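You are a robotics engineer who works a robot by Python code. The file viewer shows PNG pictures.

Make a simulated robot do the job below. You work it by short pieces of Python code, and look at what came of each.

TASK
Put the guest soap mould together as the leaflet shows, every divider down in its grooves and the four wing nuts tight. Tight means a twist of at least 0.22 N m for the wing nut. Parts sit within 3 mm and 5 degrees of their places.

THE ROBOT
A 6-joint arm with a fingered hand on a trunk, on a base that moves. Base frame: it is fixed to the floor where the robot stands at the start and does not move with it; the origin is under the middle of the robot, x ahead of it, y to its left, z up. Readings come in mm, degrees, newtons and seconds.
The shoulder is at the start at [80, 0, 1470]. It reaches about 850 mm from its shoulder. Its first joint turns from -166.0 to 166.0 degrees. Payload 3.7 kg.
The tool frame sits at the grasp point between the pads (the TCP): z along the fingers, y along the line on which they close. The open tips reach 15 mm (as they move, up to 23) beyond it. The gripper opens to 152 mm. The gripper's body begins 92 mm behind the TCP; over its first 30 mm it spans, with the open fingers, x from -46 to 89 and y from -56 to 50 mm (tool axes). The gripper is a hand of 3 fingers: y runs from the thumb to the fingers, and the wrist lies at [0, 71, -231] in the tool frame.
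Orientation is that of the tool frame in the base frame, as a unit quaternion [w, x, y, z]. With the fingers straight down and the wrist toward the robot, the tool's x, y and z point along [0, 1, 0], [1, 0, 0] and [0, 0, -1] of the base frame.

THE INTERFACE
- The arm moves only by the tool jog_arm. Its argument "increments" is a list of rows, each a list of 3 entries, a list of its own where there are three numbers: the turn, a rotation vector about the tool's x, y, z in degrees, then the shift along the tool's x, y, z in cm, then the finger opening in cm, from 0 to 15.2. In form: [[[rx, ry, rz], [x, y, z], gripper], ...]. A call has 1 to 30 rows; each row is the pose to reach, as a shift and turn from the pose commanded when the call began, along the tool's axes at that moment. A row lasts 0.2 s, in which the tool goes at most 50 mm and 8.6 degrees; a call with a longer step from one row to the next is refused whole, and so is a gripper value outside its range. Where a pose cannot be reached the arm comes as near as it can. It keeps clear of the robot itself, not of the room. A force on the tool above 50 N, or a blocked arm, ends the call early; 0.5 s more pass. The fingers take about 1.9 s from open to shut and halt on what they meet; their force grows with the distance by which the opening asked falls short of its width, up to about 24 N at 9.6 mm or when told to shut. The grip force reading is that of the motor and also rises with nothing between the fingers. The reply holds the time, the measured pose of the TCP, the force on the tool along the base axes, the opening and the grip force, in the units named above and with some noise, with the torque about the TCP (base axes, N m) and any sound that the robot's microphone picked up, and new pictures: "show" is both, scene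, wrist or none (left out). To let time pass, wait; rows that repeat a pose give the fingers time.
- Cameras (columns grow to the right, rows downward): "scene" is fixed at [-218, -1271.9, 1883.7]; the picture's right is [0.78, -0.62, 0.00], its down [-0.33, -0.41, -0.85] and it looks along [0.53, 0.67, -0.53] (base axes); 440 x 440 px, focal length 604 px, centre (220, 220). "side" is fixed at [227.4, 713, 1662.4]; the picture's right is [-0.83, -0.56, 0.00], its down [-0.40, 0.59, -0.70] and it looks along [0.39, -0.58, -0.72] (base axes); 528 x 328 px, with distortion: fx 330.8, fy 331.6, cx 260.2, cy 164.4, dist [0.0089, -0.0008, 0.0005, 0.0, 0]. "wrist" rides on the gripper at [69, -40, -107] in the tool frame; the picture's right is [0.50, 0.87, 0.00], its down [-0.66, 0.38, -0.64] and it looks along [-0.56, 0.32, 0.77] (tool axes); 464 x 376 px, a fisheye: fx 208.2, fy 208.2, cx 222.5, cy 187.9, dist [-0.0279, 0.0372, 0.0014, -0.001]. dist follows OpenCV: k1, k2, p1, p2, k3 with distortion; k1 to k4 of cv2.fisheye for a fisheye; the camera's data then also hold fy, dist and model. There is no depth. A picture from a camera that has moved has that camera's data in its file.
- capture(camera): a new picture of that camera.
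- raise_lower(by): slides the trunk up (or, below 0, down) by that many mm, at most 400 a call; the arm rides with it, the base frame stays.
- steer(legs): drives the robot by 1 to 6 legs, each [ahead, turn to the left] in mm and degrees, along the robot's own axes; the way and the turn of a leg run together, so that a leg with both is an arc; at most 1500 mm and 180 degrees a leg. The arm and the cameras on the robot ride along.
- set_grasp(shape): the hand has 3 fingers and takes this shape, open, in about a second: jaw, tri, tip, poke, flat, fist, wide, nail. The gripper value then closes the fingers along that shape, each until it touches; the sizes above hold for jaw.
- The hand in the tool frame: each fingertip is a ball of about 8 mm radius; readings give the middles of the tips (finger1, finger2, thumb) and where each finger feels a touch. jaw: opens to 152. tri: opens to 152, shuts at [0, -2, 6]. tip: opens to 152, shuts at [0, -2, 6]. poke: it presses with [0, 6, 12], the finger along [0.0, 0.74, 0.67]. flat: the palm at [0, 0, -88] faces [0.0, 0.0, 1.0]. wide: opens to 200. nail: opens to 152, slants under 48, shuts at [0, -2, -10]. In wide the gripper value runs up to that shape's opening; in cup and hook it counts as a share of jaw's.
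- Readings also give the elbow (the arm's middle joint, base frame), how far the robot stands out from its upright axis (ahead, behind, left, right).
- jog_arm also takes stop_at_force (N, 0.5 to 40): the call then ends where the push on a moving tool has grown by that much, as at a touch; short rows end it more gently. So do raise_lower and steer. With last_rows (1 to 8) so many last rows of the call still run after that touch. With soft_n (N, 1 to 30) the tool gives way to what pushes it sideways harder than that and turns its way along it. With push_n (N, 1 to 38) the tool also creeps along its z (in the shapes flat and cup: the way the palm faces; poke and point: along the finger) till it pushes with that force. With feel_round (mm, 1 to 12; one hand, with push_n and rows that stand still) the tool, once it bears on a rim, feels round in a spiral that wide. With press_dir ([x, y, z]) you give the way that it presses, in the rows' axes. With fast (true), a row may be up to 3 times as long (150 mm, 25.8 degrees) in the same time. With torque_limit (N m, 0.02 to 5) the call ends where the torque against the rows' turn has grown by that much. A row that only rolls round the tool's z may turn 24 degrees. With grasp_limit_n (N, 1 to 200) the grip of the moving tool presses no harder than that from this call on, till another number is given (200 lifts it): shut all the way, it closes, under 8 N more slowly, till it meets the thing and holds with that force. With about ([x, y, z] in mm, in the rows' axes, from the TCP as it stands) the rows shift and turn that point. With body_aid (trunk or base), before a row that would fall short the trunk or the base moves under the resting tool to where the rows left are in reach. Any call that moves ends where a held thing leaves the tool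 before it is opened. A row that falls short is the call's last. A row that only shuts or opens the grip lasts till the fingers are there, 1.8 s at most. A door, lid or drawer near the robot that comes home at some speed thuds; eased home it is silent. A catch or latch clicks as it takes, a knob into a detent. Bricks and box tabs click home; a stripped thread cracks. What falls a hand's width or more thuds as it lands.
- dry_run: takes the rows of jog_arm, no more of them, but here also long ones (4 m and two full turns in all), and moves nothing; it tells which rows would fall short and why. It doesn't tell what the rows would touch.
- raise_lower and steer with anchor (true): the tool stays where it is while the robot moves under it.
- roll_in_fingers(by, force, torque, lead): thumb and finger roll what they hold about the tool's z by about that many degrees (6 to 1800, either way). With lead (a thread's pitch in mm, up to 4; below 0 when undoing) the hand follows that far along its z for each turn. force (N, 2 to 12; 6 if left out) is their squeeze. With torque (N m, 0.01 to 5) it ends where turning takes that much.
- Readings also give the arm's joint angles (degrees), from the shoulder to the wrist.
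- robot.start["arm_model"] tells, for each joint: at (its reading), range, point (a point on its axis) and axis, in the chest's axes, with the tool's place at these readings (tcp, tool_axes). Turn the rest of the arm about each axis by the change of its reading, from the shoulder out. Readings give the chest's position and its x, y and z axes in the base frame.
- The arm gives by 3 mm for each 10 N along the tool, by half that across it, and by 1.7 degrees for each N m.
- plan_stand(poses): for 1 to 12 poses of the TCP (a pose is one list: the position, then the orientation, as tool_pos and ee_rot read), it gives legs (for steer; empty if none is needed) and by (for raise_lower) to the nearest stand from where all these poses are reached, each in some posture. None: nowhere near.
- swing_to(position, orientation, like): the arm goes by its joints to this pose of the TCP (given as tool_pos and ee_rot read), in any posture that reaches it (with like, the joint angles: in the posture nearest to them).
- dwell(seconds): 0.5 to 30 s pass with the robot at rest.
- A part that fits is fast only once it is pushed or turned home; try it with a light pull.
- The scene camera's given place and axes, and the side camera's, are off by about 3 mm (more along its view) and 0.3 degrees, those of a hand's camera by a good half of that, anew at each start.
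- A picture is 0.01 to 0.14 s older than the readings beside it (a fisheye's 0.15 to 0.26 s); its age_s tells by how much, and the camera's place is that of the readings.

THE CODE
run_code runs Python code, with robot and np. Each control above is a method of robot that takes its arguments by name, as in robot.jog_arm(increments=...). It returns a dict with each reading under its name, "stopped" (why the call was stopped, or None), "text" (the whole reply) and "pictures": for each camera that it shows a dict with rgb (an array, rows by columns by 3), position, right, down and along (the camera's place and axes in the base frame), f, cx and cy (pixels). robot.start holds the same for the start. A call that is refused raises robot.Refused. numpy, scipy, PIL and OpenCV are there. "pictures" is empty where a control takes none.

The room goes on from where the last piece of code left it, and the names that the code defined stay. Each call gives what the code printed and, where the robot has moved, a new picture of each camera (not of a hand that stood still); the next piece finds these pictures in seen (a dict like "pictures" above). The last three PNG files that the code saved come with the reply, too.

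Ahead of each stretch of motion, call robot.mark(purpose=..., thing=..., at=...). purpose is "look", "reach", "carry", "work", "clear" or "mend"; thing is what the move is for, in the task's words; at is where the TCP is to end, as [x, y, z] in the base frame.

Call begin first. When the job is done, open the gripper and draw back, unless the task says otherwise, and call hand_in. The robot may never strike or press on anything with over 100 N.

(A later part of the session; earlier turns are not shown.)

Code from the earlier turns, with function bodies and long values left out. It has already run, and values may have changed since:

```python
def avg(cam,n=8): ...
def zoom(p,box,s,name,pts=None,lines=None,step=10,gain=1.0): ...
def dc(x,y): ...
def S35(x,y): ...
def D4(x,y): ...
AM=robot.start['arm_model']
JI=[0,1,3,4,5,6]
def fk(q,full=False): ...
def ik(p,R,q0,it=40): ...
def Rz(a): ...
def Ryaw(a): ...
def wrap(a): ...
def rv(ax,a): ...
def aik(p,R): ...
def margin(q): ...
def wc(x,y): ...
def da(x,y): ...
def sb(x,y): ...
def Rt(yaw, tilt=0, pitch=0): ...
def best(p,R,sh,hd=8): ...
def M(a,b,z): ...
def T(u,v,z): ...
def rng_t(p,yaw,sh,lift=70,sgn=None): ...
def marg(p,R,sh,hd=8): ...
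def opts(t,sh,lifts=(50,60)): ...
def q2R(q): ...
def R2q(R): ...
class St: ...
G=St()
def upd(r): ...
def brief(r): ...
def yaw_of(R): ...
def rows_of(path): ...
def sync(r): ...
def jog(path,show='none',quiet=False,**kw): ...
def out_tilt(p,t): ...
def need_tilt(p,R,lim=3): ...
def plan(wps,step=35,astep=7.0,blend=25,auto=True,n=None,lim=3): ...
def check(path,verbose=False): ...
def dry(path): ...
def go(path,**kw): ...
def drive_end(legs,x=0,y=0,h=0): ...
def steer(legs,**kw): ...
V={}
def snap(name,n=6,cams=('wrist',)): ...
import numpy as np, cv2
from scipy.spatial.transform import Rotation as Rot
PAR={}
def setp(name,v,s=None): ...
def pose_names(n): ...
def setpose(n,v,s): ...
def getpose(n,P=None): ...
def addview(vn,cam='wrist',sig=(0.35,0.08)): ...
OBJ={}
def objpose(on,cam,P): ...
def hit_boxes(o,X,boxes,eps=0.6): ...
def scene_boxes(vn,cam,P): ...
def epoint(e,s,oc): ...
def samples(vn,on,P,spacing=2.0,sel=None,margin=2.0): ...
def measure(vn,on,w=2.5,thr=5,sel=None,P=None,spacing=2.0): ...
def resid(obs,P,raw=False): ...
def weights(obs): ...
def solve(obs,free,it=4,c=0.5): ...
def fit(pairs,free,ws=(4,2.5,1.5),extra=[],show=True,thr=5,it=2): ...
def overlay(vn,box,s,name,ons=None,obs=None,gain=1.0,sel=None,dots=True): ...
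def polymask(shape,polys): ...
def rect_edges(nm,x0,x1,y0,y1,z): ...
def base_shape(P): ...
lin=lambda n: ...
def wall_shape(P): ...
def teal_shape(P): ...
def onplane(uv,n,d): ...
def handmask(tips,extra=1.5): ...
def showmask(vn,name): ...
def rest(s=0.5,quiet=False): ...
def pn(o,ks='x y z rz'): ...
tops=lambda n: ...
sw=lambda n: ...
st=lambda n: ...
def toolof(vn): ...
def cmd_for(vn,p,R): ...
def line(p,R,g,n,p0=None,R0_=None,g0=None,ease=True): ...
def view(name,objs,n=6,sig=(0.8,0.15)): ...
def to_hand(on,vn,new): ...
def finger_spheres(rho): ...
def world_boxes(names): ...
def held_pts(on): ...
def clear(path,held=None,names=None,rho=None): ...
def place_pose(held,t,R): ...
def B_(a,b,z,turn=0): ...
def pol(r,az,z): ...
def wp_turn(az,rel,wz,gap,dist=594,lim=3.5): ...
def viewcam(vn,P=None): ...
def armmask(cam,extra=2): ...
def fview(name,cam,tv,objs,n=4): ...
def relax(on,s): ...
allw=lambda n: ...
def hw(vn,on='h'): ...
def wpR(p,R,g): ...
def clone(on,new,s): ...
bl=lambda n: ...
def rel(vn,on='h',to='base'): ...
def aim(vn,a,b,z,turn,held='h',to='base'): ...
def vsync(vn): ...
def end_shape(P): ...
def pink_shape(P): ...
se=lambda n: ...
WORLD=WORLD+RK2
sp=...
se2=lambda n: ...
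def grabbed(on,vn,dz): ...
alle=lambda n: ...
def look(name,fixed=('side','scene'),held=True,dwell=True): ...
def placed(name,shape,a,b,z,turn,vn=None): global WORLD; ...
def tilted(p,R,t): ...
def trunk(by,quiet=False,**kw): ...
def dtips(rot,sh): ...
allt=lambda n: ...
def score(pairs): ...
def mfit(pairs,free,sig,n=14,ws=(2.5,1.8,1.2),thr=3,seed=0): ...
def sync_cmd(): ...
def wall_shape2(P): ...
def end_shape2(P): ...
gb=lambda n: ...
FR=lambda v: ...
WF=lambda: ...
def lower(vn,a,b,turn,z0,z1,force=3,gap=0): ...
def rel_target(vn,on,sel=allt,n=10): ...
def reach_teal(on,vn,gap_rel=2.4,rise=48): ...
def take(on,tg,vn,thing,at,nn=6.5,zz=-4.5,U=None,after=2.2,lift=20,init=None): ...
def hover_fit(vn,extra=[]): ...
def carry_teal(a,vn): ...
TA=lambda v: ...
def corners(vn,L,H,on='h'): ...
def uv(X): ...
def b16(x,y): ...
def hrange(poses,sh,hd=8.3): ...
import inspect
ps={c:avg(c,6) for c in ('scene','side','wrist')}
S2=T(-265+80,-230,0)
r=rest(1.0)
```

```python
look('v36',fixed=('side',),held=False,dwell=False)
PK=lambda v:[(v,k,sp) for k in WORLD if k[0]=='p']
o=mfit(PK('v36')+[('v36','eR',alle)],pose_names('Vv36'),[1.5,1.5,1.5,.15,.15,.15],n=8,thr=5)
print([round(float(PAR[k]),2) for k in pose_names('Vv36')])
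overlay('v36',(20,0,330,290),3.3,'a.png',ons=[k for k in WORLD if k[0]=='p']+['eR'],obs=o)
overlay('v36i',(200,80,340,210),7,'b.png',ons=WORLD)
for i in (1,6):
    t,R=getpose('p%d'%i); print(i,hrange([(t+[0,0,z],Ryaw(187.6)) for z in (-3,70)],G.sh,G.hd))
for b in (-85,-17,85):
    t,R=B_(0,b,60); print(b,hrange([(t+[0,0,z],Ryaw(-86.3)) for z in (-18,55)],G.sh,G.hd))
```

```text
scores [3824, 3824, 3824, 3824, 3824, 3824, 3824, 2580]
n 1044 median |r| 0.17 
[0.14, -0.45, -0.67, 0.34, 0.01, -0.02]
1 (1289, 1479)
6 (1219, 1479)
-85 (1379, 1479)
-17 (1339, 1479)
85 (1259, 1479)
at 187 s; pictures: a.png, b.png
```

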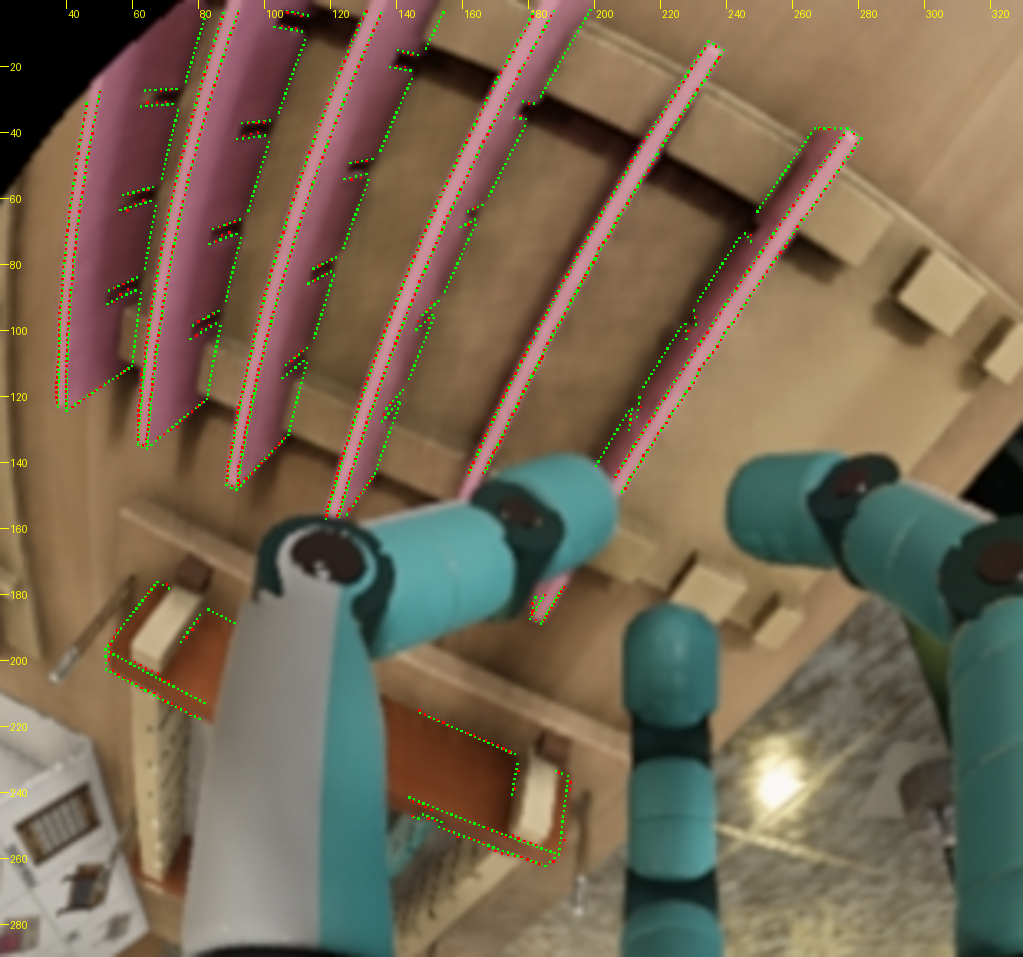

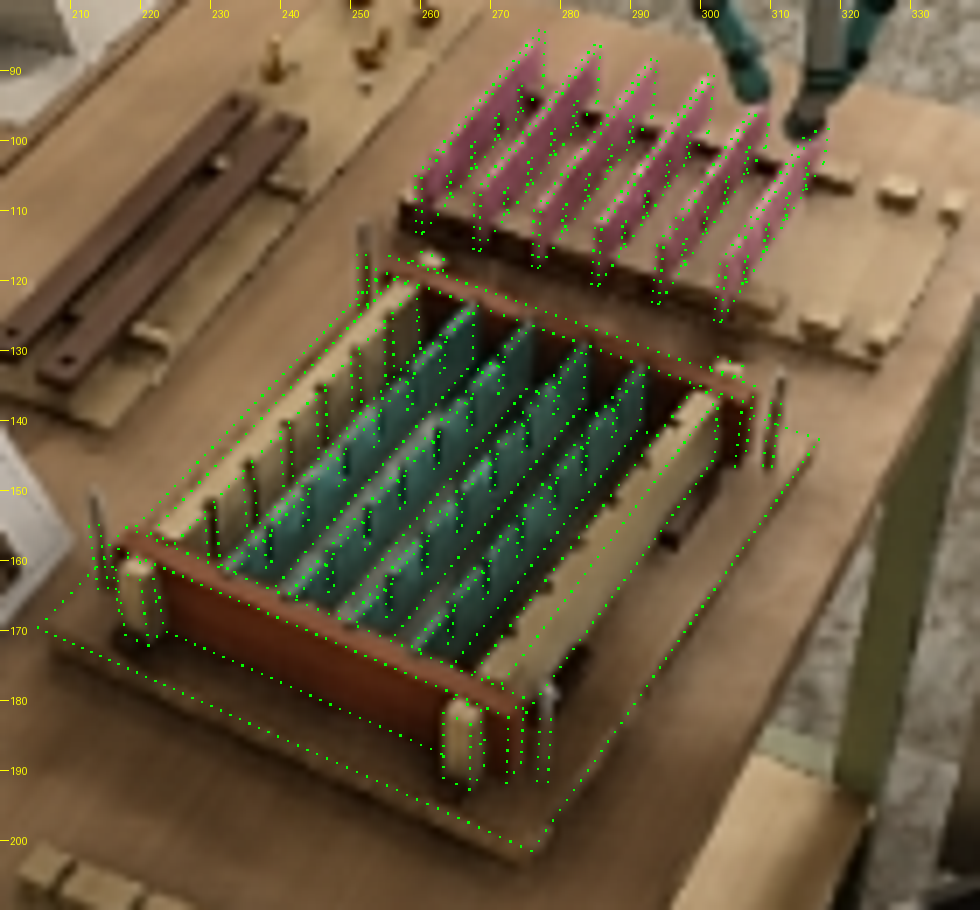

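```python
UT=np.array([0,-1.,0]); AX=np.array([1.,0,0])
def pink_goal(on):
    t,R=getpose(on); return t-6.5*Rz(7.6)[:,0]+[0,0,-2.5]
def at_pink(on,vn):
    look(vn,fixed=(),held=False)
    t,R,o=rel_target(vn,on); print('part in tool: n %.2f along %.2f z %.2f'%(t@UT,t@AX,t[2]),hw(vn,'g'),Rot.from_matrix(R).as_euler('xyz',degrees=True).round(2))
    overlay(vn,(90,0,400,290),3.3,'a.png',ons=['g'],gain=1.3,obs=o); return t,R
tp=pink_goal('p1'); robot.mark(purpose='reach',thing='first pink divider',at=list(tp))
path=plan([(tp+[0,0,30],-172.4,2.6),(tp,-172.4,2.6)],blend=15,step=22)
clear(path); assert check(path)>1
r=go(path[:-2],quiet=True); r=jog(path[-2:],stop_at_force=4)
tg,Rg=at_pink('p1','v37')
```

```text
Traceback (most recent call last):
  File "code11", line 67, in plan
    nt=np.array([need_tilt(D[i,:3],Rs[i],lim) for i in idx],float); nt[0]=0; nt[-1]=0
                 ~~~~~~~~~^^^^^^^^^^^^^^^^^^^
  File "code11", line 43, in need_tilt
    m,q=best(p,out_tilt(p,t)@R,G.sh,G.hd)
        ~~~~^^^^^^^^^^^^^^^^^^^^^^^^^^^^^
  File "code9", line 7, in best
    qs=aik(pc,Rz(-hd)@R)
  File "code6", line 17, in aik
    f=AX[3].copy(); f[1]=0; f/=np.linalg.norm(f); yv=np.array([0,-1.,0]); n=np.cross(yv,f)
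      ~~^^^
IndexError: index 3 is out of bounds for axis 0 with size 3
at 187 s; pictures: none, as the robot has not moved
```

```python
AX=np.array(AM['axis'])[JI]; AX/=np.linalg.norm(AX,axis=1)[:,None]
print(best(G.p,G.R,G.sh,G.hd), G.last['joint angles'])
EX_=np.array([1.,0,0])
def at_pink(on,vn):
    look(vn,fixed=(),held=False)
    t,R,o=rel_target(vn,on); print('part in tool: n %.2f along %.2f z %.2f'%(t@UT,t@EX_,t[2]),hw(vn,'g'),Rot.from_matrix(R).as_euler('xyz',degrees=True).round(2))
    overlay(vn,(90,0,400,290),3.3,'a.png',ons=['g'],gain=1.3,obs=o); return t,R
tp=pink_goal('p1'); robot.mark(purpose='reach',thing='first pink divider',at=list(tp))
path=plan([(tp+[0,0,30],-172.4,2.6),(tp,-172.4,2.6)],blend=15,step=22)
clear(path); assert check(path)>1
r=go(path[:-2],quiet=True); r=jog(path[-2:],stop_at_force=4)
tg,Rg=at_pink('p1','v37')
```

```text
(np.float64(14.9320604858828), array([ 32.58,  -1.24, 127.34,  18.29, -90.01, 157.07])) [32.3, -1.3, 0.0, 127.4, 18.2, -90.0, 157.1]
44:p1/h 26:p1/h 9:p1/h 3:p1/h 3:p1/h
rows 5 min margin 15.8
t 189.1 stop None pos [679.8, -325.9, 867.2] yaw -172.46 zax [ 0. -0. -1.] F [-0.2, 0.0, -0.2] T [-0.02, -0.01, 0.0] gap 26.1 gf 0.0
    fingertips: [[18.8, 10.1, 6.8], [-18.1, 11.0, 6.7], [0.0, -21.2, 5.8]] | joint angles: [33.3, -5.5, 0.0, 115.9, 19.1, -75.1, 151.5] | joints allow a turn about the tool's z of: [10.0, -70.0] | chest position: [289.1, -253.4, 1383.2]
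    cmd-meas [-2.04  0.44 -0.5 ] [0.   0.   0.06]
scores [1117, 1117, 1117, 1116, 1116, 1116, 1116, 1077, 1077, 1047]
n 308 median |r| 0.23 g.x=0.81(0.14)  g.y=-5.39(0.11)  g.z=-2.01(0.31)  g.rx=-180.18(0.25)  g.ry=-1.46(0.15)  g.rz=-89.94(0.07)
part in tool: n 5.39 along 0.81 z -2.01 (array([ 684.58, -325.9 ,  869.7 ]), array([-0.29,  1.5 ,  7.65])) [179.82  -1.46 -89.94]
at 190 s; pictures: scene, wrist, side, a.png
```

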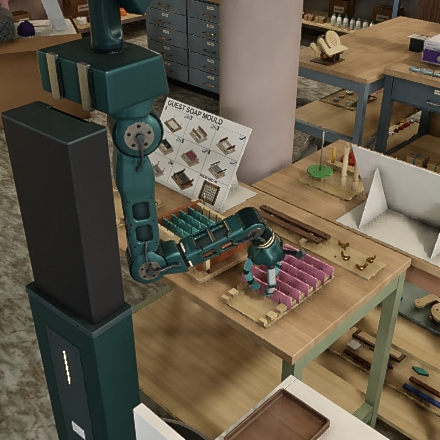

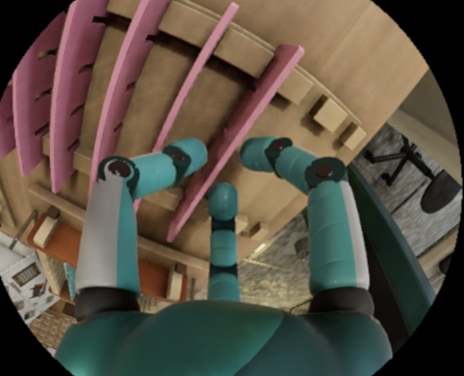

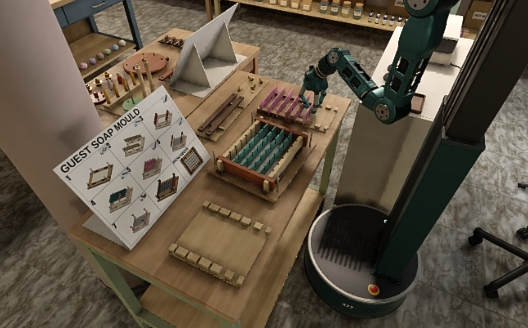

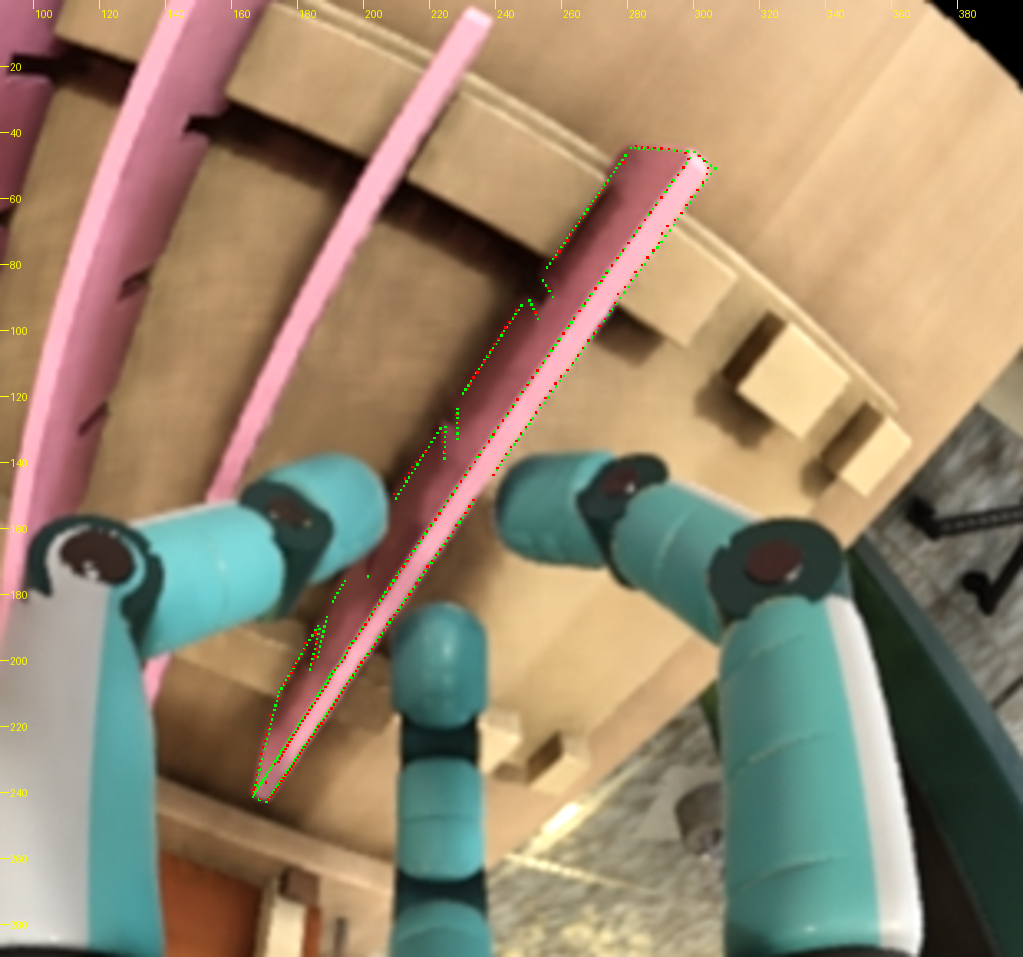

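```python
o=take('p1',tg,'v37h','first pink divider',B_(0,-85,61)[0],zz=-2.5,U=UT)
print(hw('v37h')); overlay('v37h',(130,0,360,270),3.6,'b.png',ons=['h'],gain=1.3,obs=o)
```

```text
shift [0.81 1.11 0.49]
t 192.0 stop None pos [678.0, -327.3, 866.9] yaw -172.46 zax [-0. -0. -1.] F [-1.1, -1.1, -1.2] T [-0.02, 0.04, -0.02] gap 8.0 gf 23.9
    fingertips: [[5.1, 2.6, 5.1], [-4.6, 3.1, 5.3], [-0.5, -11.7, 3.5]] | touch: [-, -, [-0.6, -7.1, 4.2]] | joint angles: [33.5, -5.5, 0.0, 115.6, 19.2, -74.9, 151.2] | joints allow a turn about the tool's z of: [10.0, -70.0] | chest position: [288.9, -253.4, 1383.2]
    cmd-meas [ 0.94  1.18 -0.69] [ 0.01 -0.16  0.06]
t 193.3 stop None pos [678.7, -326.4, 885.9] yaw -172.46 zax [ 0. -0. -1.] F [0.0, 0.2, -0.1] T [0.01, -0.01, 0.0] gap 8.0 gf 24.3
    fingertips: [[5.1, 2.6, 5.1], [-4.6, 3.1, 5.3], [-0.5, -11.7, 3.5]] | touch: [-, -, [0.5, -6.9, 4.4]] | joint angles: [33.5, -4.6, 0.0, 119.2, 18.9, -79.0, 152.7] | joints allow a turn about the tool's z of: [10.0, -60.0] | chest position: [289.1, -253.4, 1383.2]
    cmd-meas [0.24 0.28 0.31] [0.   0.   0.06]
scores [556, 534, 513, 497, 488, 475, 473, 472, 462, 458, 362, 309, 285, 278]
n 254 median |r| 0.37 h.x=-0.05(0.15)  h.y=-3.32(0.13)  h.z=-4.90(0.32)  h.rx=-179.27(0.27)  h.ry=4.39(0.22)  h.rz=-89.58(0.10)
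(array([ 683.6 , -326.18,  891.85]), array([ 0.72, -4.32,  7.24]))
at 193 s; pictures: scene, wrist, side, b.png
```

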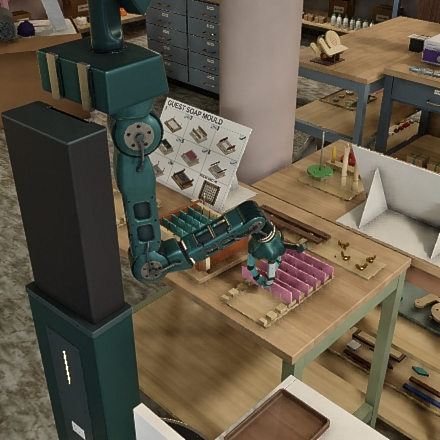

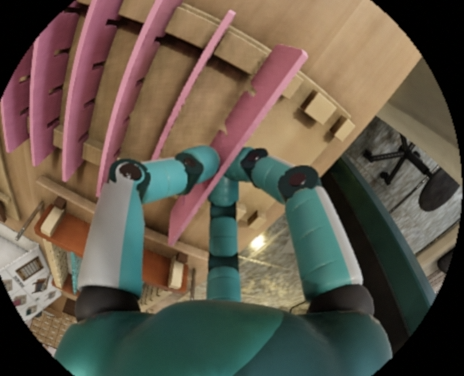

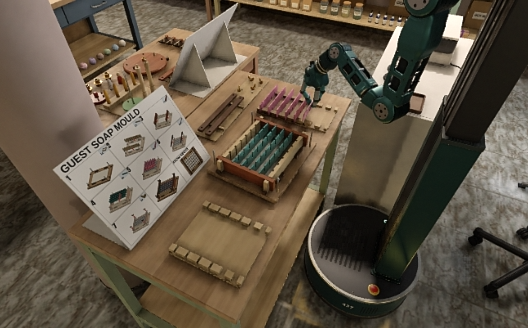

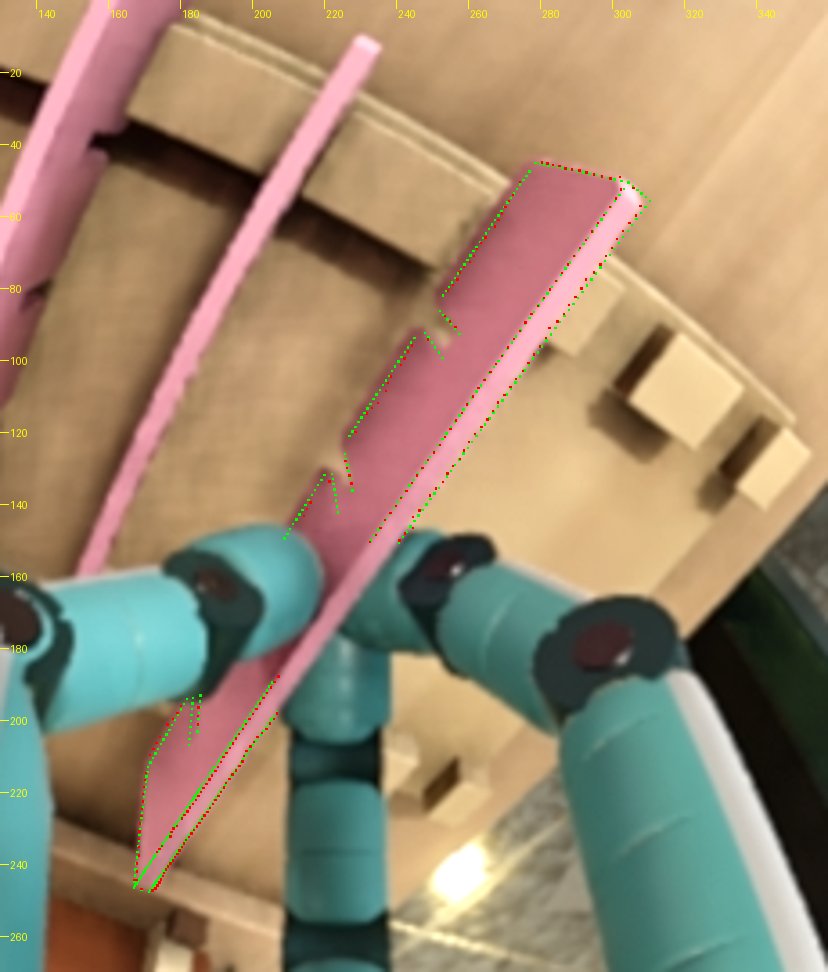

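```python
def carry_pink(b,vn,dry_=False):
    robot.mark(purpose='carry',thing='pink divider',at=list(B_(0,b,56)[0]))
    pp,pR=place_pose('h',*B_(0.3,b,93,90)); print(pp.round(1),yaw_of(pR))
    y1=yaw_of(pR); z=pp[2]+30
    mid=0.5*G.p+0.5*pp; mid[2]=z+4
    path=plan([(np.r_[G.p[:2],G.p[2]+38],-172.4,0),(np.r_[0.85*G.p[:2]+0.15*pp[:2],z],-160,0),wpR(pp+[0,-6,24],pR,0),wpR(pp,pR,0)],blend=18)
    clear(path,'h'); m=check(path,dry_); assert m>1
    if dry_: return
    r=go(path); assert not r['stopped']; hover_pink(vn)
def hover_pink(vn):
    look(vn,fixed=())
    ex=[(vn,k,st) for k in WORLD if k[0]=='T']
    o=mfit(FR(vn)+ex,pose_names('V'+vn),[1.2,1.2,1.2,.15,.15,.15],n=6,thr=5)
    o2=mfit([(vn,'h',allt)],pose_names('h'),[.5,.5,.5,.5,1.5,.5],n=8)
    print(rel(vn),[round(float(PAR[k]),2) for k in pose_names('V'+vn)]); print(corners(vn,PAR['PL'],40))
    overlay(vn,(40,0,400,300),3,'a.png',ons=[k for k in V[vn]['objs'] if k in('h','base','wF','wN','eR','eL') or k[0] in 'TP'],obs=o+o2)
carry_pink(85,'v38',True)
```

```text
[695.7  82.4 929. ] -85.93188763925258
21:p2/h 32:p2/p 39:p2/p 47:p2/p 37:eR/p 35:eR/p 35:eR/p 33:wN/p 33:wN/p 32:wN/p 31:wN/p 31:wN/p 31:wN/p 31:wN/p 18:wF/p 7:wF/p
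[ 679. -326.  903.] -172 tilt 0 0.0 [ 34.  -4. 122.  19. -83. 154.]
[ 680. -312.  932.] -170 tilt 0 0.0 [ 31.  -2. 127.  19. -89. 156.]
[ 681. -283.  949.] -164 tilt 0 0.0 [ 27.  -1. 130.  20. -93. 156.]
[ 682. -251.  959.] -157 tilt 0 0.0 [ 21.  -0. 132.  20. -96. 156.]
[ 683. -220.  958.] -150 tilt 1 0.0 [ 15.   0. 131.  20. -96. 155.]
[ 685. -189.  958.] -144 tilt 1 0.0 [  9.   1. 130.  21. -96. 154.]
[ 686. -158.  957.] -137 tilt 1 0.0 [  4.   2. 129.  21. -96. 153.]
[ 687. -127.  957.] -130 tilt 2 0.0 [ -2.   4. 127.  21. -97. 152.]
[689. -96. 956.] -123 tilt 2 0.0 [ -6.   6. 124.  22. -97. 150.]
[690. -64. 955.] -116 tilt 3 0.0 [-11.   9. 120.  23. -97. 148.]
[691. -33. 955.] -110 tilt 3 0.0 [-15.  12. 116.  24. -97. 145.]
[692.  -2. 954.] -103 tilt 3 0.0 [-19.  15. 111.  25. -97. 143.]
[694.  29. 954.] -96 tilt 4 0.0 [-22.  19. 105.  27. -97. 139.]
[695.  60. 953.] -89 tilt 4 0.0 [-25.  23.  99.  28. -97. 136.]
[696.  80. 941.] -86 tilt 4 0.0 [-27.  24.  93.  28. -94. 132.]
[696.  82. 929.] -86 tilt 4 0.0 [-27.  24.  91.  28. -92. 131.]
rows 16 min margin 15.2
at 193 s; pictures: none, as the robot has not moved
```

```python
carry_pink(85,'v38')
```

```text
[695.7  82.4 929. ] -85.93188763925258
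21:p2/h 32:p2/p 39:p2/p 47:p2/p 37:eR/p 35:eR/p 35:eR/p 33:wN/p 33:wN/p 32:wN/p 31:wN/p 31:wN/p 31:wN/p 31:wN/p 18:wF/p 7:wF/p
rows 16 min margin 15.2
t 197.0 stop None pos [695.5, 82.9, 927.8] yaw -86.10 zax [ 0.02 -0.08 -1.  ] F [0.1, 0.0, -0.1] T [0.0, 0.02, -0.02] gap 8.0 gf 23.8
    fingertips: [[5.1, 2.6, 5.1], [-4.6, 3.1, 5.3], [-0.5, -11.7, 3.5]] | touch: [-, -, [0.1, -6.8, 4.1]] | joint angles: [-27.8, 24.3, 0.0, 90.4, 27.8, -91.7, 131.7] | joints allow a turn about the tool's z of: [40.0, -50.0] | chest position: [289.0, -253.5, 1383.2]
    cmd-meas [ 0.18 -0.52  1.22] [0.33 0.08 0.17]
scores [3837, 3834, 3829, 3826, 3826, 1896]
n 1063 median |r| 0.28 
scores [757, 755, 755, 755, 755, 755, 755, 755]
n 281 median |r| 0.25 h.x=0.10(0.12)  h.y=-2.68(0.10)  h.z=-3.68(0.25)  h.rx=-179.49(0.22)  h.ry=7.51(0.15)  h.rz=-89.79(0.09)
(array([ 0.93, 85.52, 91.93]), array([-0.23, -2.96, 90.24])) [0.22, 2.52, 1.41, 0.11, -0.09, 0.18]
[[ 88.2  85.9  92.3]
 [-86.4  85.2  91.6]
 [ 88.4  87.9  52.3]
 [-86.2  87.2  51.6]]
at 197 s; pictures: scene, wrist, side, a.png
```

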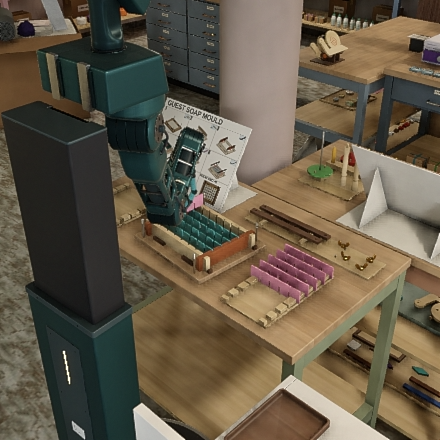

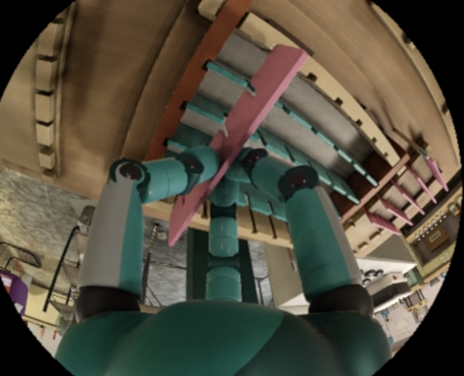

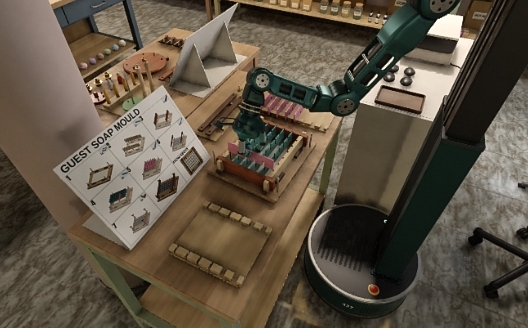

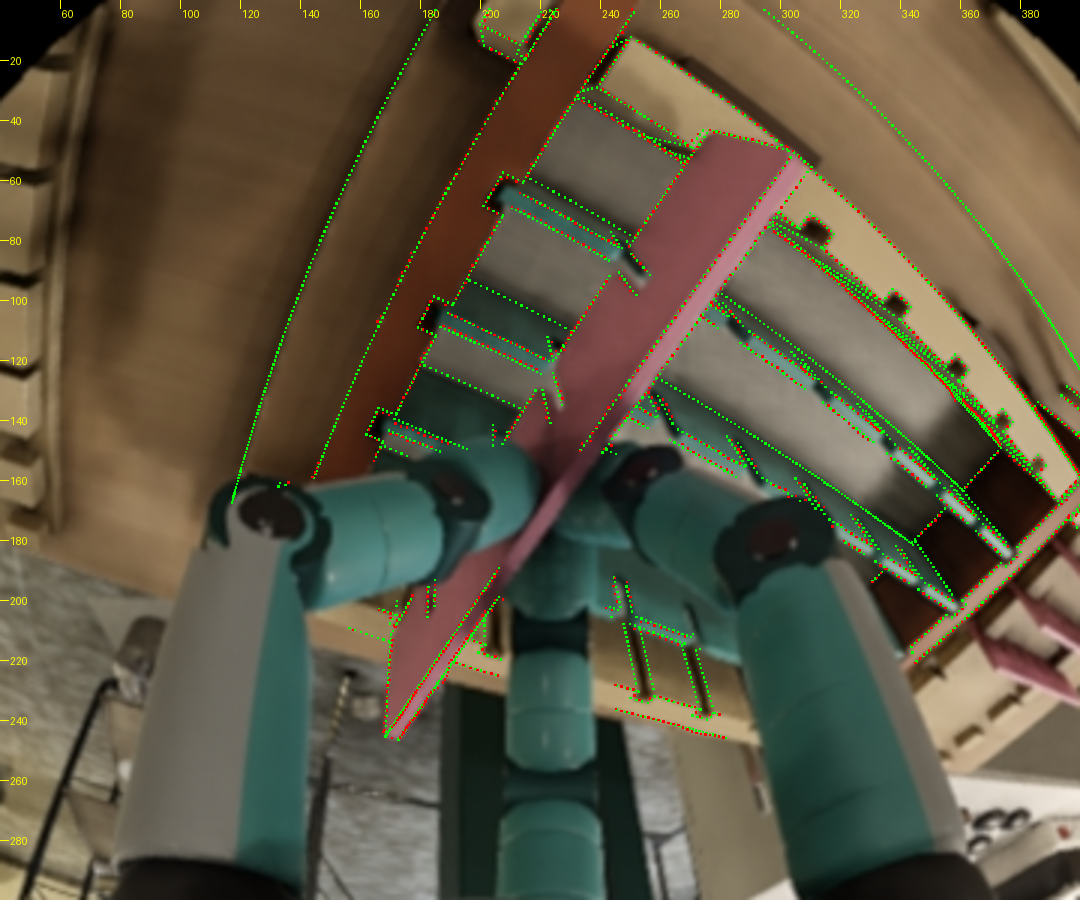

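```python
fview('v38i','side','v38',WORLD+['h'],n=8)
overlay('v38',(230,5,350,125),8,'a.png',ons=['h','wF','T1','eL'],gain=1.4)
zoom(V['v38'],(230,5,350,125),8,'b.png',gain=1.4)
overlay('v38i',(210,115,300,195),11,'c.png',ons=['h','wF','wN','eL'],gain=1.3)
```

```text
at 197 s; pictures: a.png, b.png, c.png
```

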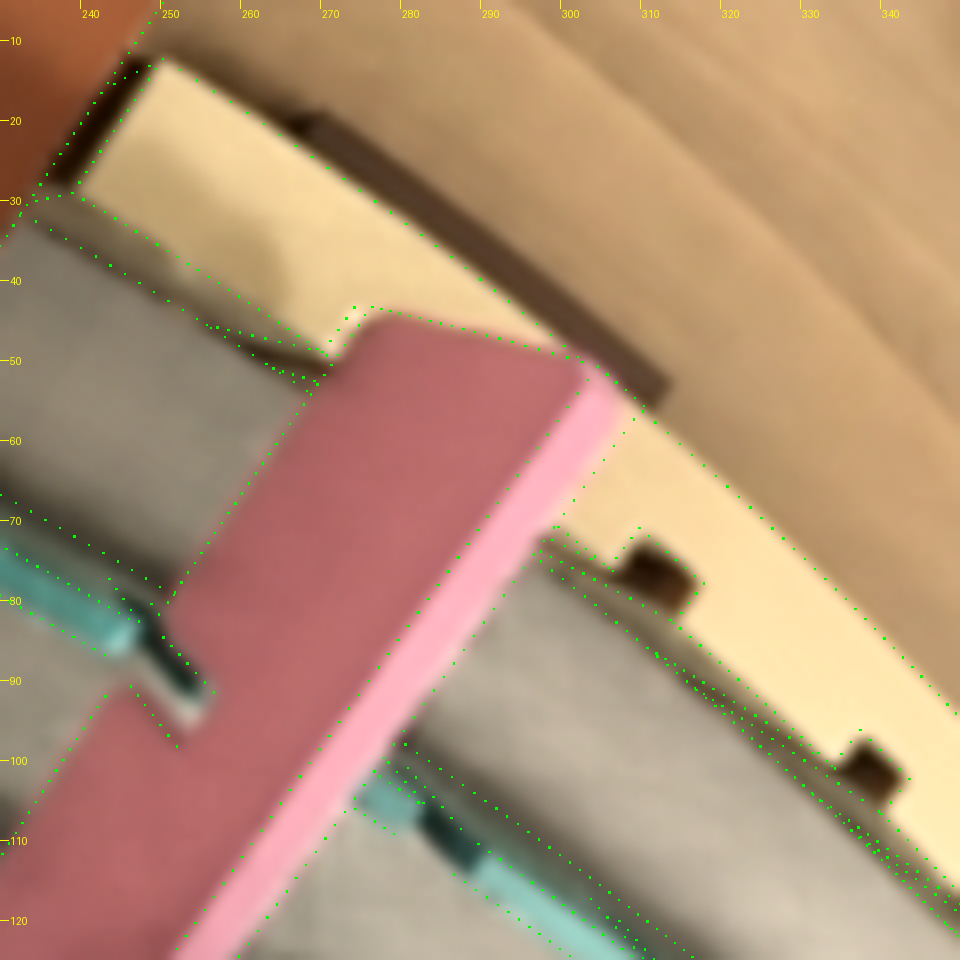

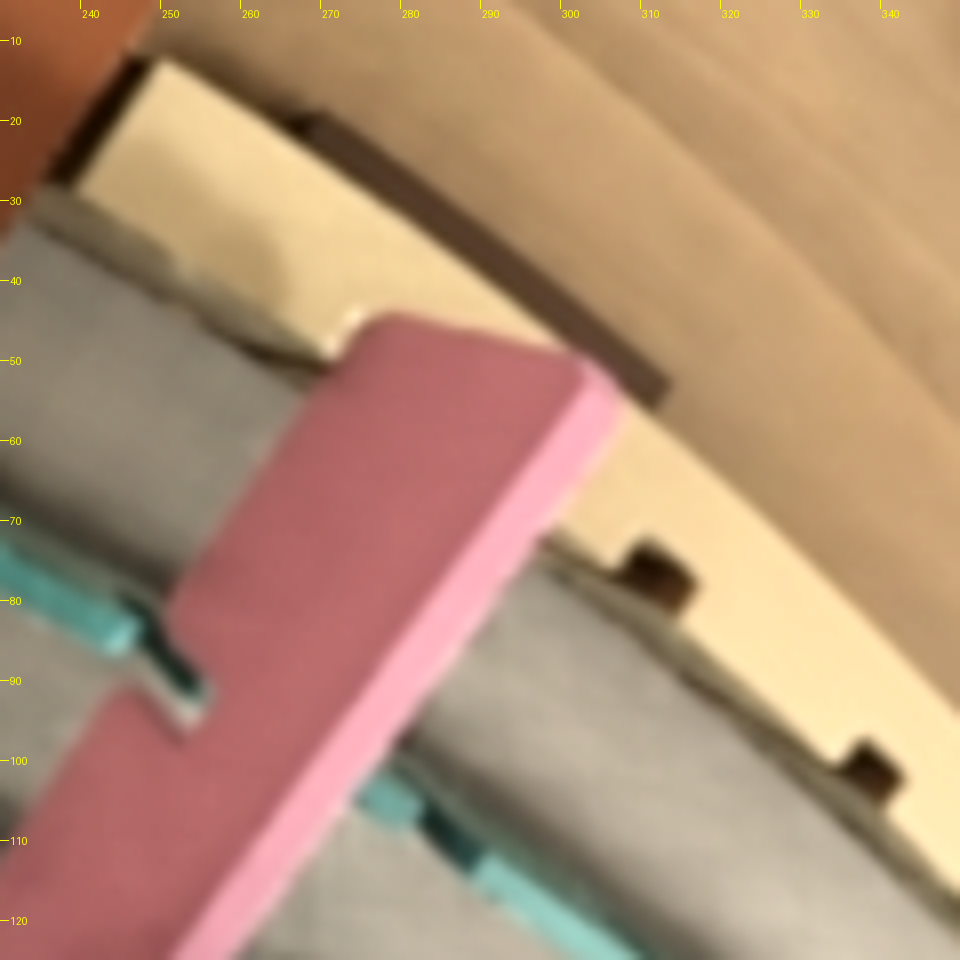

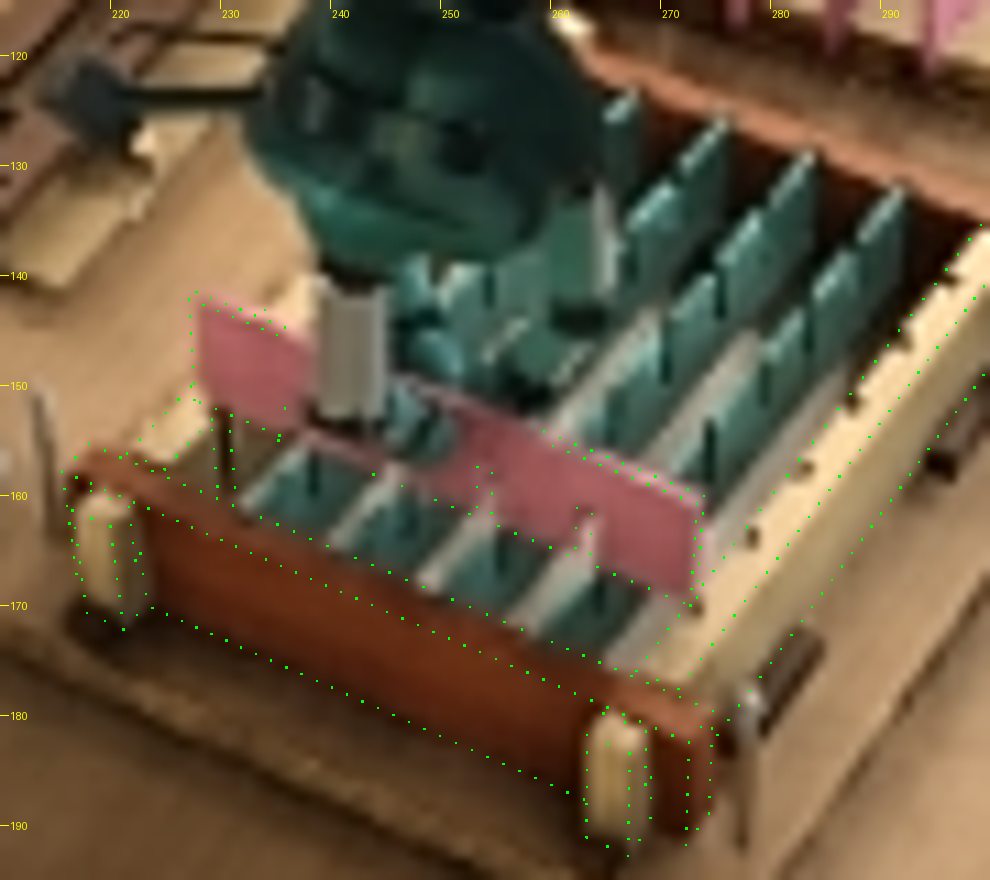

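```python
p1_,R1_=aim('v38',0.3,85,88,90)
print((p1_-G.p).round(2),Rot.from_matrix(R1_@G.R.T).as_rotvec(degrees=True).round(2))
r=jog(line(p1_,R1_,0,2),stop_at_force=3)
hover_pink('v39')
```

```text
[-0.61 -0.73 -3.77] [-2.97  0.03 -0.23]
t 198.3 stop None pos [694.6, 82.2, 925.6] yaw -86.21 zax [ 0.01 -0.13 -0.99] F [0.8, 0.7, -1.2] T [0.01, -0.01, 0.03] gap 8.0 gf 24.0
    fingertips: [[5.1, 2.6, 5.1], [-4.6, 3.1, 5.3], [-0.5, -11.7, 3.5]] | touch: [-, -, [-0.1, -7.5, 4.4]] | joint angles: [-28.8, 25.4, 0.0, 88.4, 25.6, -92.5, 132.3] | joints allow a turn about the tool's z of: [40.0, -50.0] | chest position: [289.2, -253.0, 1383.2]
    cmd-meas [ 0.48 -0.55 -0.35] [ 0.01 -0.24  0.09]
scores [3938, 3928, 3926, 3925, 3346, 2982]
n 1152 median |r| 0.28 
scores [747, 747, 747, 747, 747, 747, 738, 738]
n 281 median |r| 0.20 h.x=0.74(0.13)  h.y=-2.61(0.10)  h.z=-3.65(0.23)  h.rx=-178.91(0.21)  h.ry=7.56(0.15)  h.rz=-89.55(0.09)
(array([ 0.7 , 84.52, 88.14]), array([ 0.75, -0.17, 89.98])) [-1.5, 1.4, 1.37, -0.06, 0.05, 0.17]
[[ 88.   84.5  87. ]
 [-86.6  84.6  89.3]
 [ 87.5  84.6  47. ]
 [-87.1  84.7  49.3]]
at 199 s; pictures: scene, wrist, side, a.png
```

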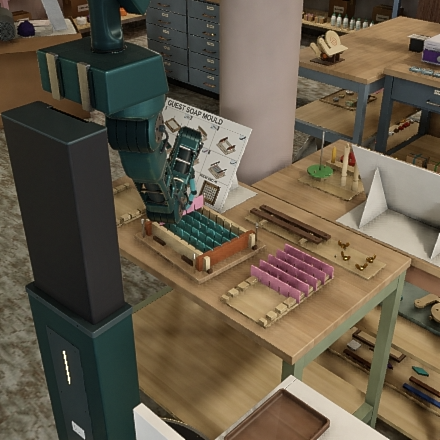

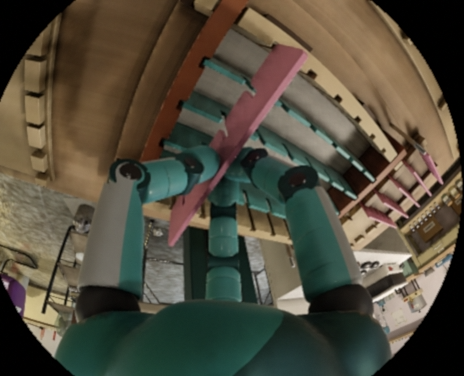

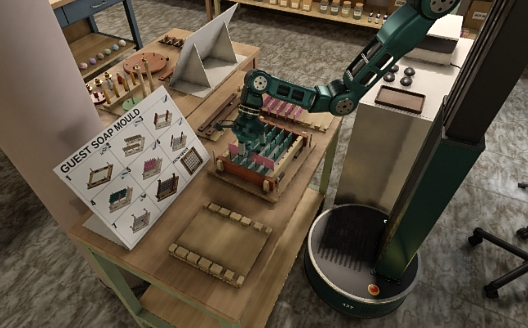

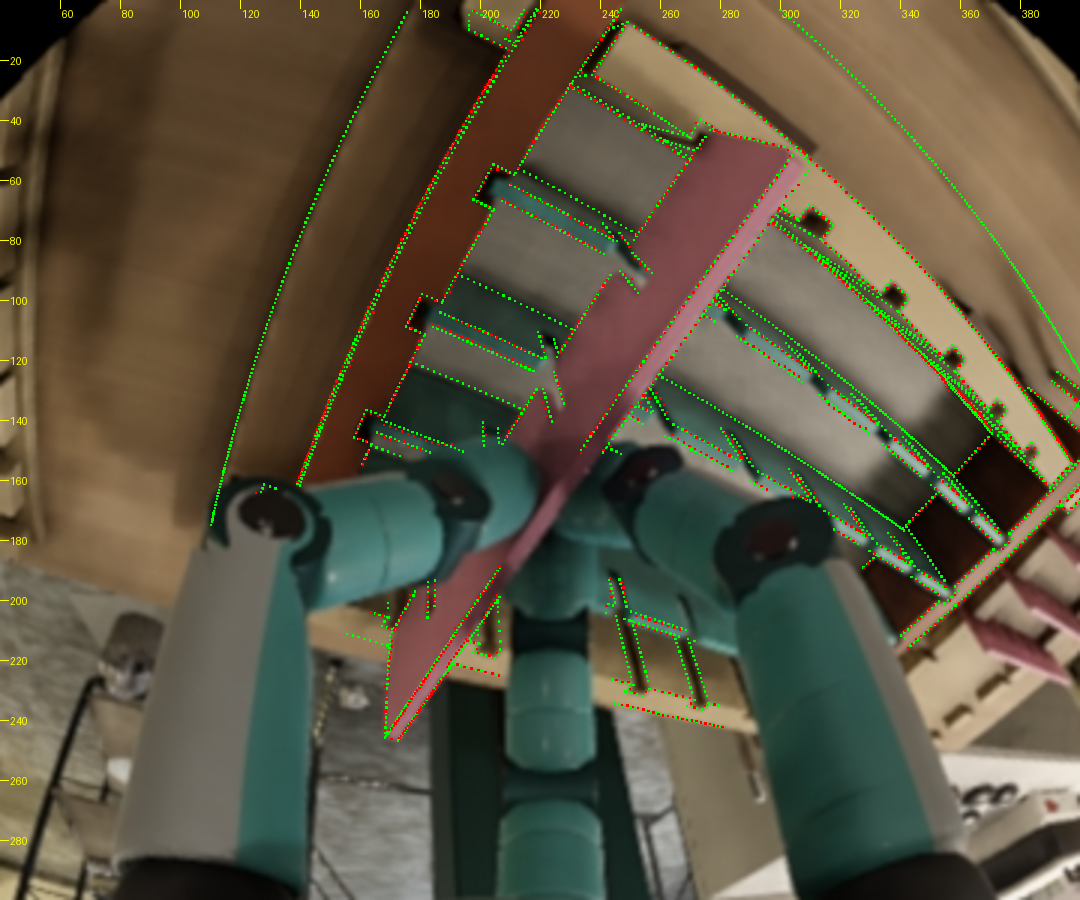

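```python
def down_by(dz,db=0,da=0,force=2.5,stepmm=4.5):
    t,R=getpose('base'); d=R@np.array([da,db,0.])
    n=int(np.ceil(dz/stepmm))
    path=[(G.p+d+[0,0,-dz*(i+1)/n],G.R,0) for i in range(n)]
    clear(path); z=G.last['tool_pos'][2]
    r=jog(path,stop_at_force=force); print('went down',round(z-r['tool_pos'][2],1)); return r
r=down_by(26,db=0.4)
hover_pink('v40')
```

```text
23:T3/h 19:T3/h 15:T3/h 11:T3/h 7:T3/h 3:T3/h
t 200.5 stop None pos [694.6, 81.5, 898.9] yaw -86.21 zax [ 0.01 -0.12 -0.99] F [0.2, -0.8, -1.4] T [-0.01, -0.02, 0.01] gap 8.0 gf 24.0
    fingertips: [[5.1, 2.6, 5.1], [-4.6, 3.1, 5.3], [-0.5, -11.7, 3.5]] | touch: [-, -, [-0.4, -5.9, 4.1]] | joint angles: [-28.9, 24.2, 0.0, 84.4, 25.6, -87.8, 130.1] | joints allow a turn about the tool's z of: [40.0, -60.0] | chest position: [289.2, -253.3, 1383.2]
    cmd-meas [0.45 0.55 0.35] [-0.11 -0.13  0.08]
went down 26.8
scores [4334, 4328, 4327, 4327, 4030, 3416]
n 1174 median |r| 0.28 
scores [712, 712, 712, 712, 712, 712, 707, 703]
n 238 median |r| 0.12 h.x=0.69(0.18)  h.y=-2.41(0.14)  h.z=-2.97(0.36)  h.rx=-178.88(0.33)  h.ry=7.38(0.17)  h.rz=-89.23(0.15)
(array([ 0.26, 84.32, 60.83]), array([ 0.78,  0.04, 89.65])) [-1.4, 0.95, 0.09, -0.04, 0.02, 0.26]
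[[ 87.6  83.8  59.6]
 [-87.   84.9  62. ]
 [ 87.   83.8  19.6]
 [-87.6  84.8  22. ]]
at 201 s; pictures: scene, wrist, side, a.png
```

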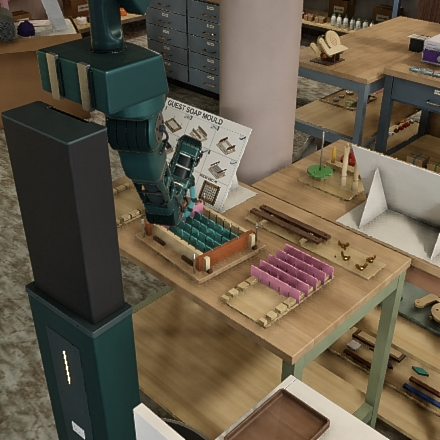

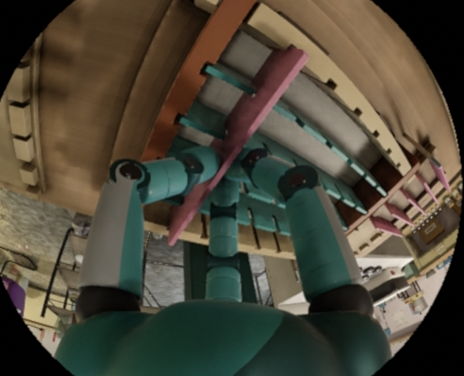

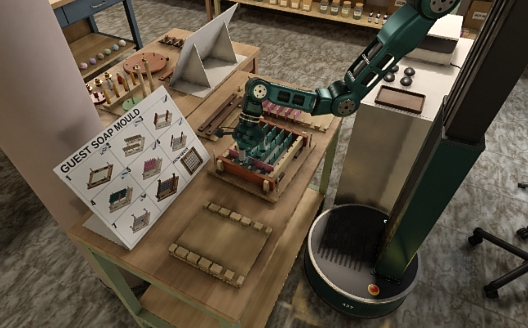

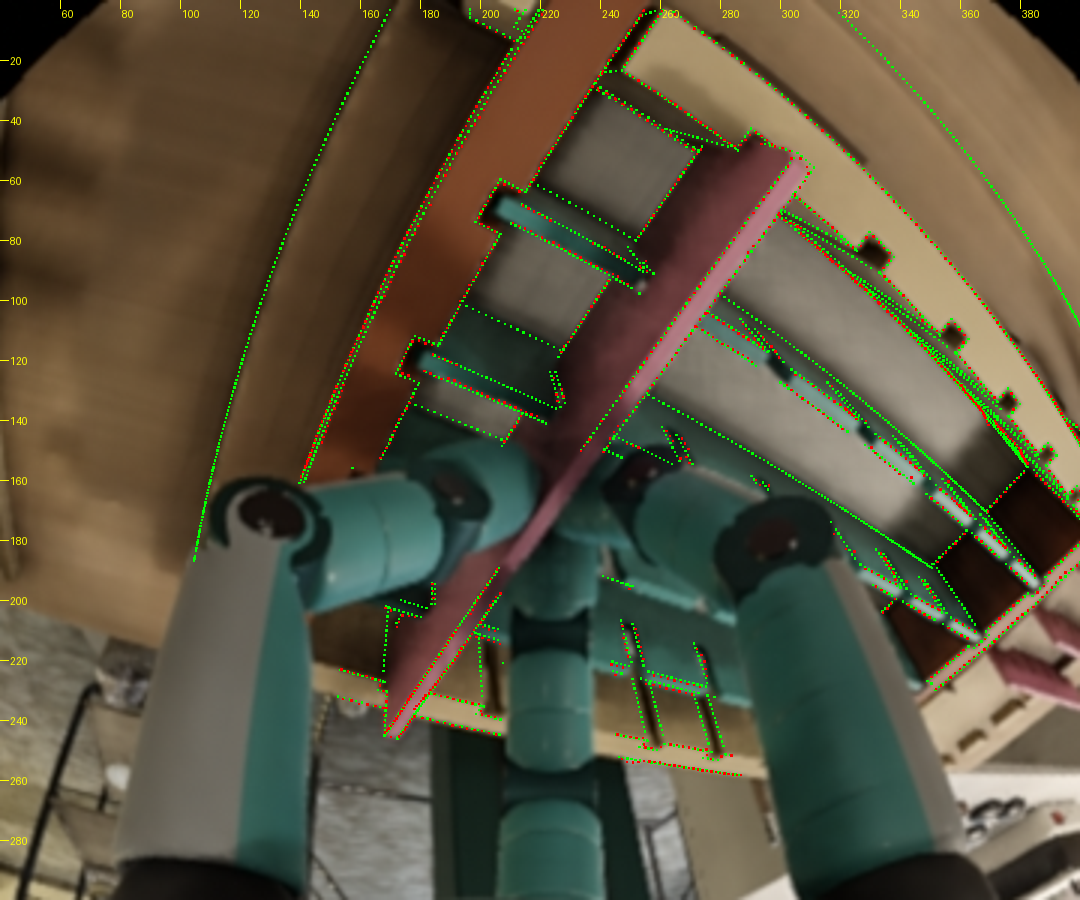

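```python
robot.mark(purpose='clear',thing='pink divider',at=list(G.p+[0,0,2]))
path=[(G.p+[0,0,1],G.R,1.5),(G.p+[0,0,1.5],G.R,1.5)]; clear(path)
r=jog(path)
placed('P1',OBJ['p1']['shape'],0.3,85,43.6,90)
def seat_check(vn,name):
    look(vn,fixed=('side',),held=False)
    ex=[(vn,k,st) for k in WORLD if k[0]=='T']
    o=mfit(FR(vn)+ex,pose_names('V'+vn),[1.2,1.2,1.2,.15,.15,.15],n=4,thr=5)
    overlay(vn,(100,0,400,280),3.4,'a.png',ons=[k for k in V[vn]['objs'] if k in('wF','wN') or k[0] in 'P'],gain=1.4)
    zoom(V[vn+'i'],(205,105,320,200),9,'b.png',gain=1.3)
seat_check('v41','P1')
```

```text
2:T3/h 2:T3/h
t 201.9 stop None pos [695.2, 82.0, 899.8] yaw -86.21 zax [ 0.01 -0.12 -0.99] F [0.3, -0.6, 0.1] T [0.01, -0.01, 0.02] gap 15.3 gf 0.0
    fingertips: [[13.0, 7.6, 6.1], [-12.8, 8.5, 5.3], [-0.6, -15.6, 5.2]] | joint angles: [-28.8, 24.3, 0.0, 84.6, 25.6, -88.0, 130.2] | joints allow a turn about the tool's z of: [40.0, -60.0] | chest position: [289.1, -253.3, 1383.2]
    cmd-meas [-0.15  0.05  0.95] [-0.11 -0.13  0.08]
scores [4833, 4821, 4807, 2452]
n 1257 median |r| 0.28
at 202 s; pictures: scene, wrist, side, a.png, b.png
```

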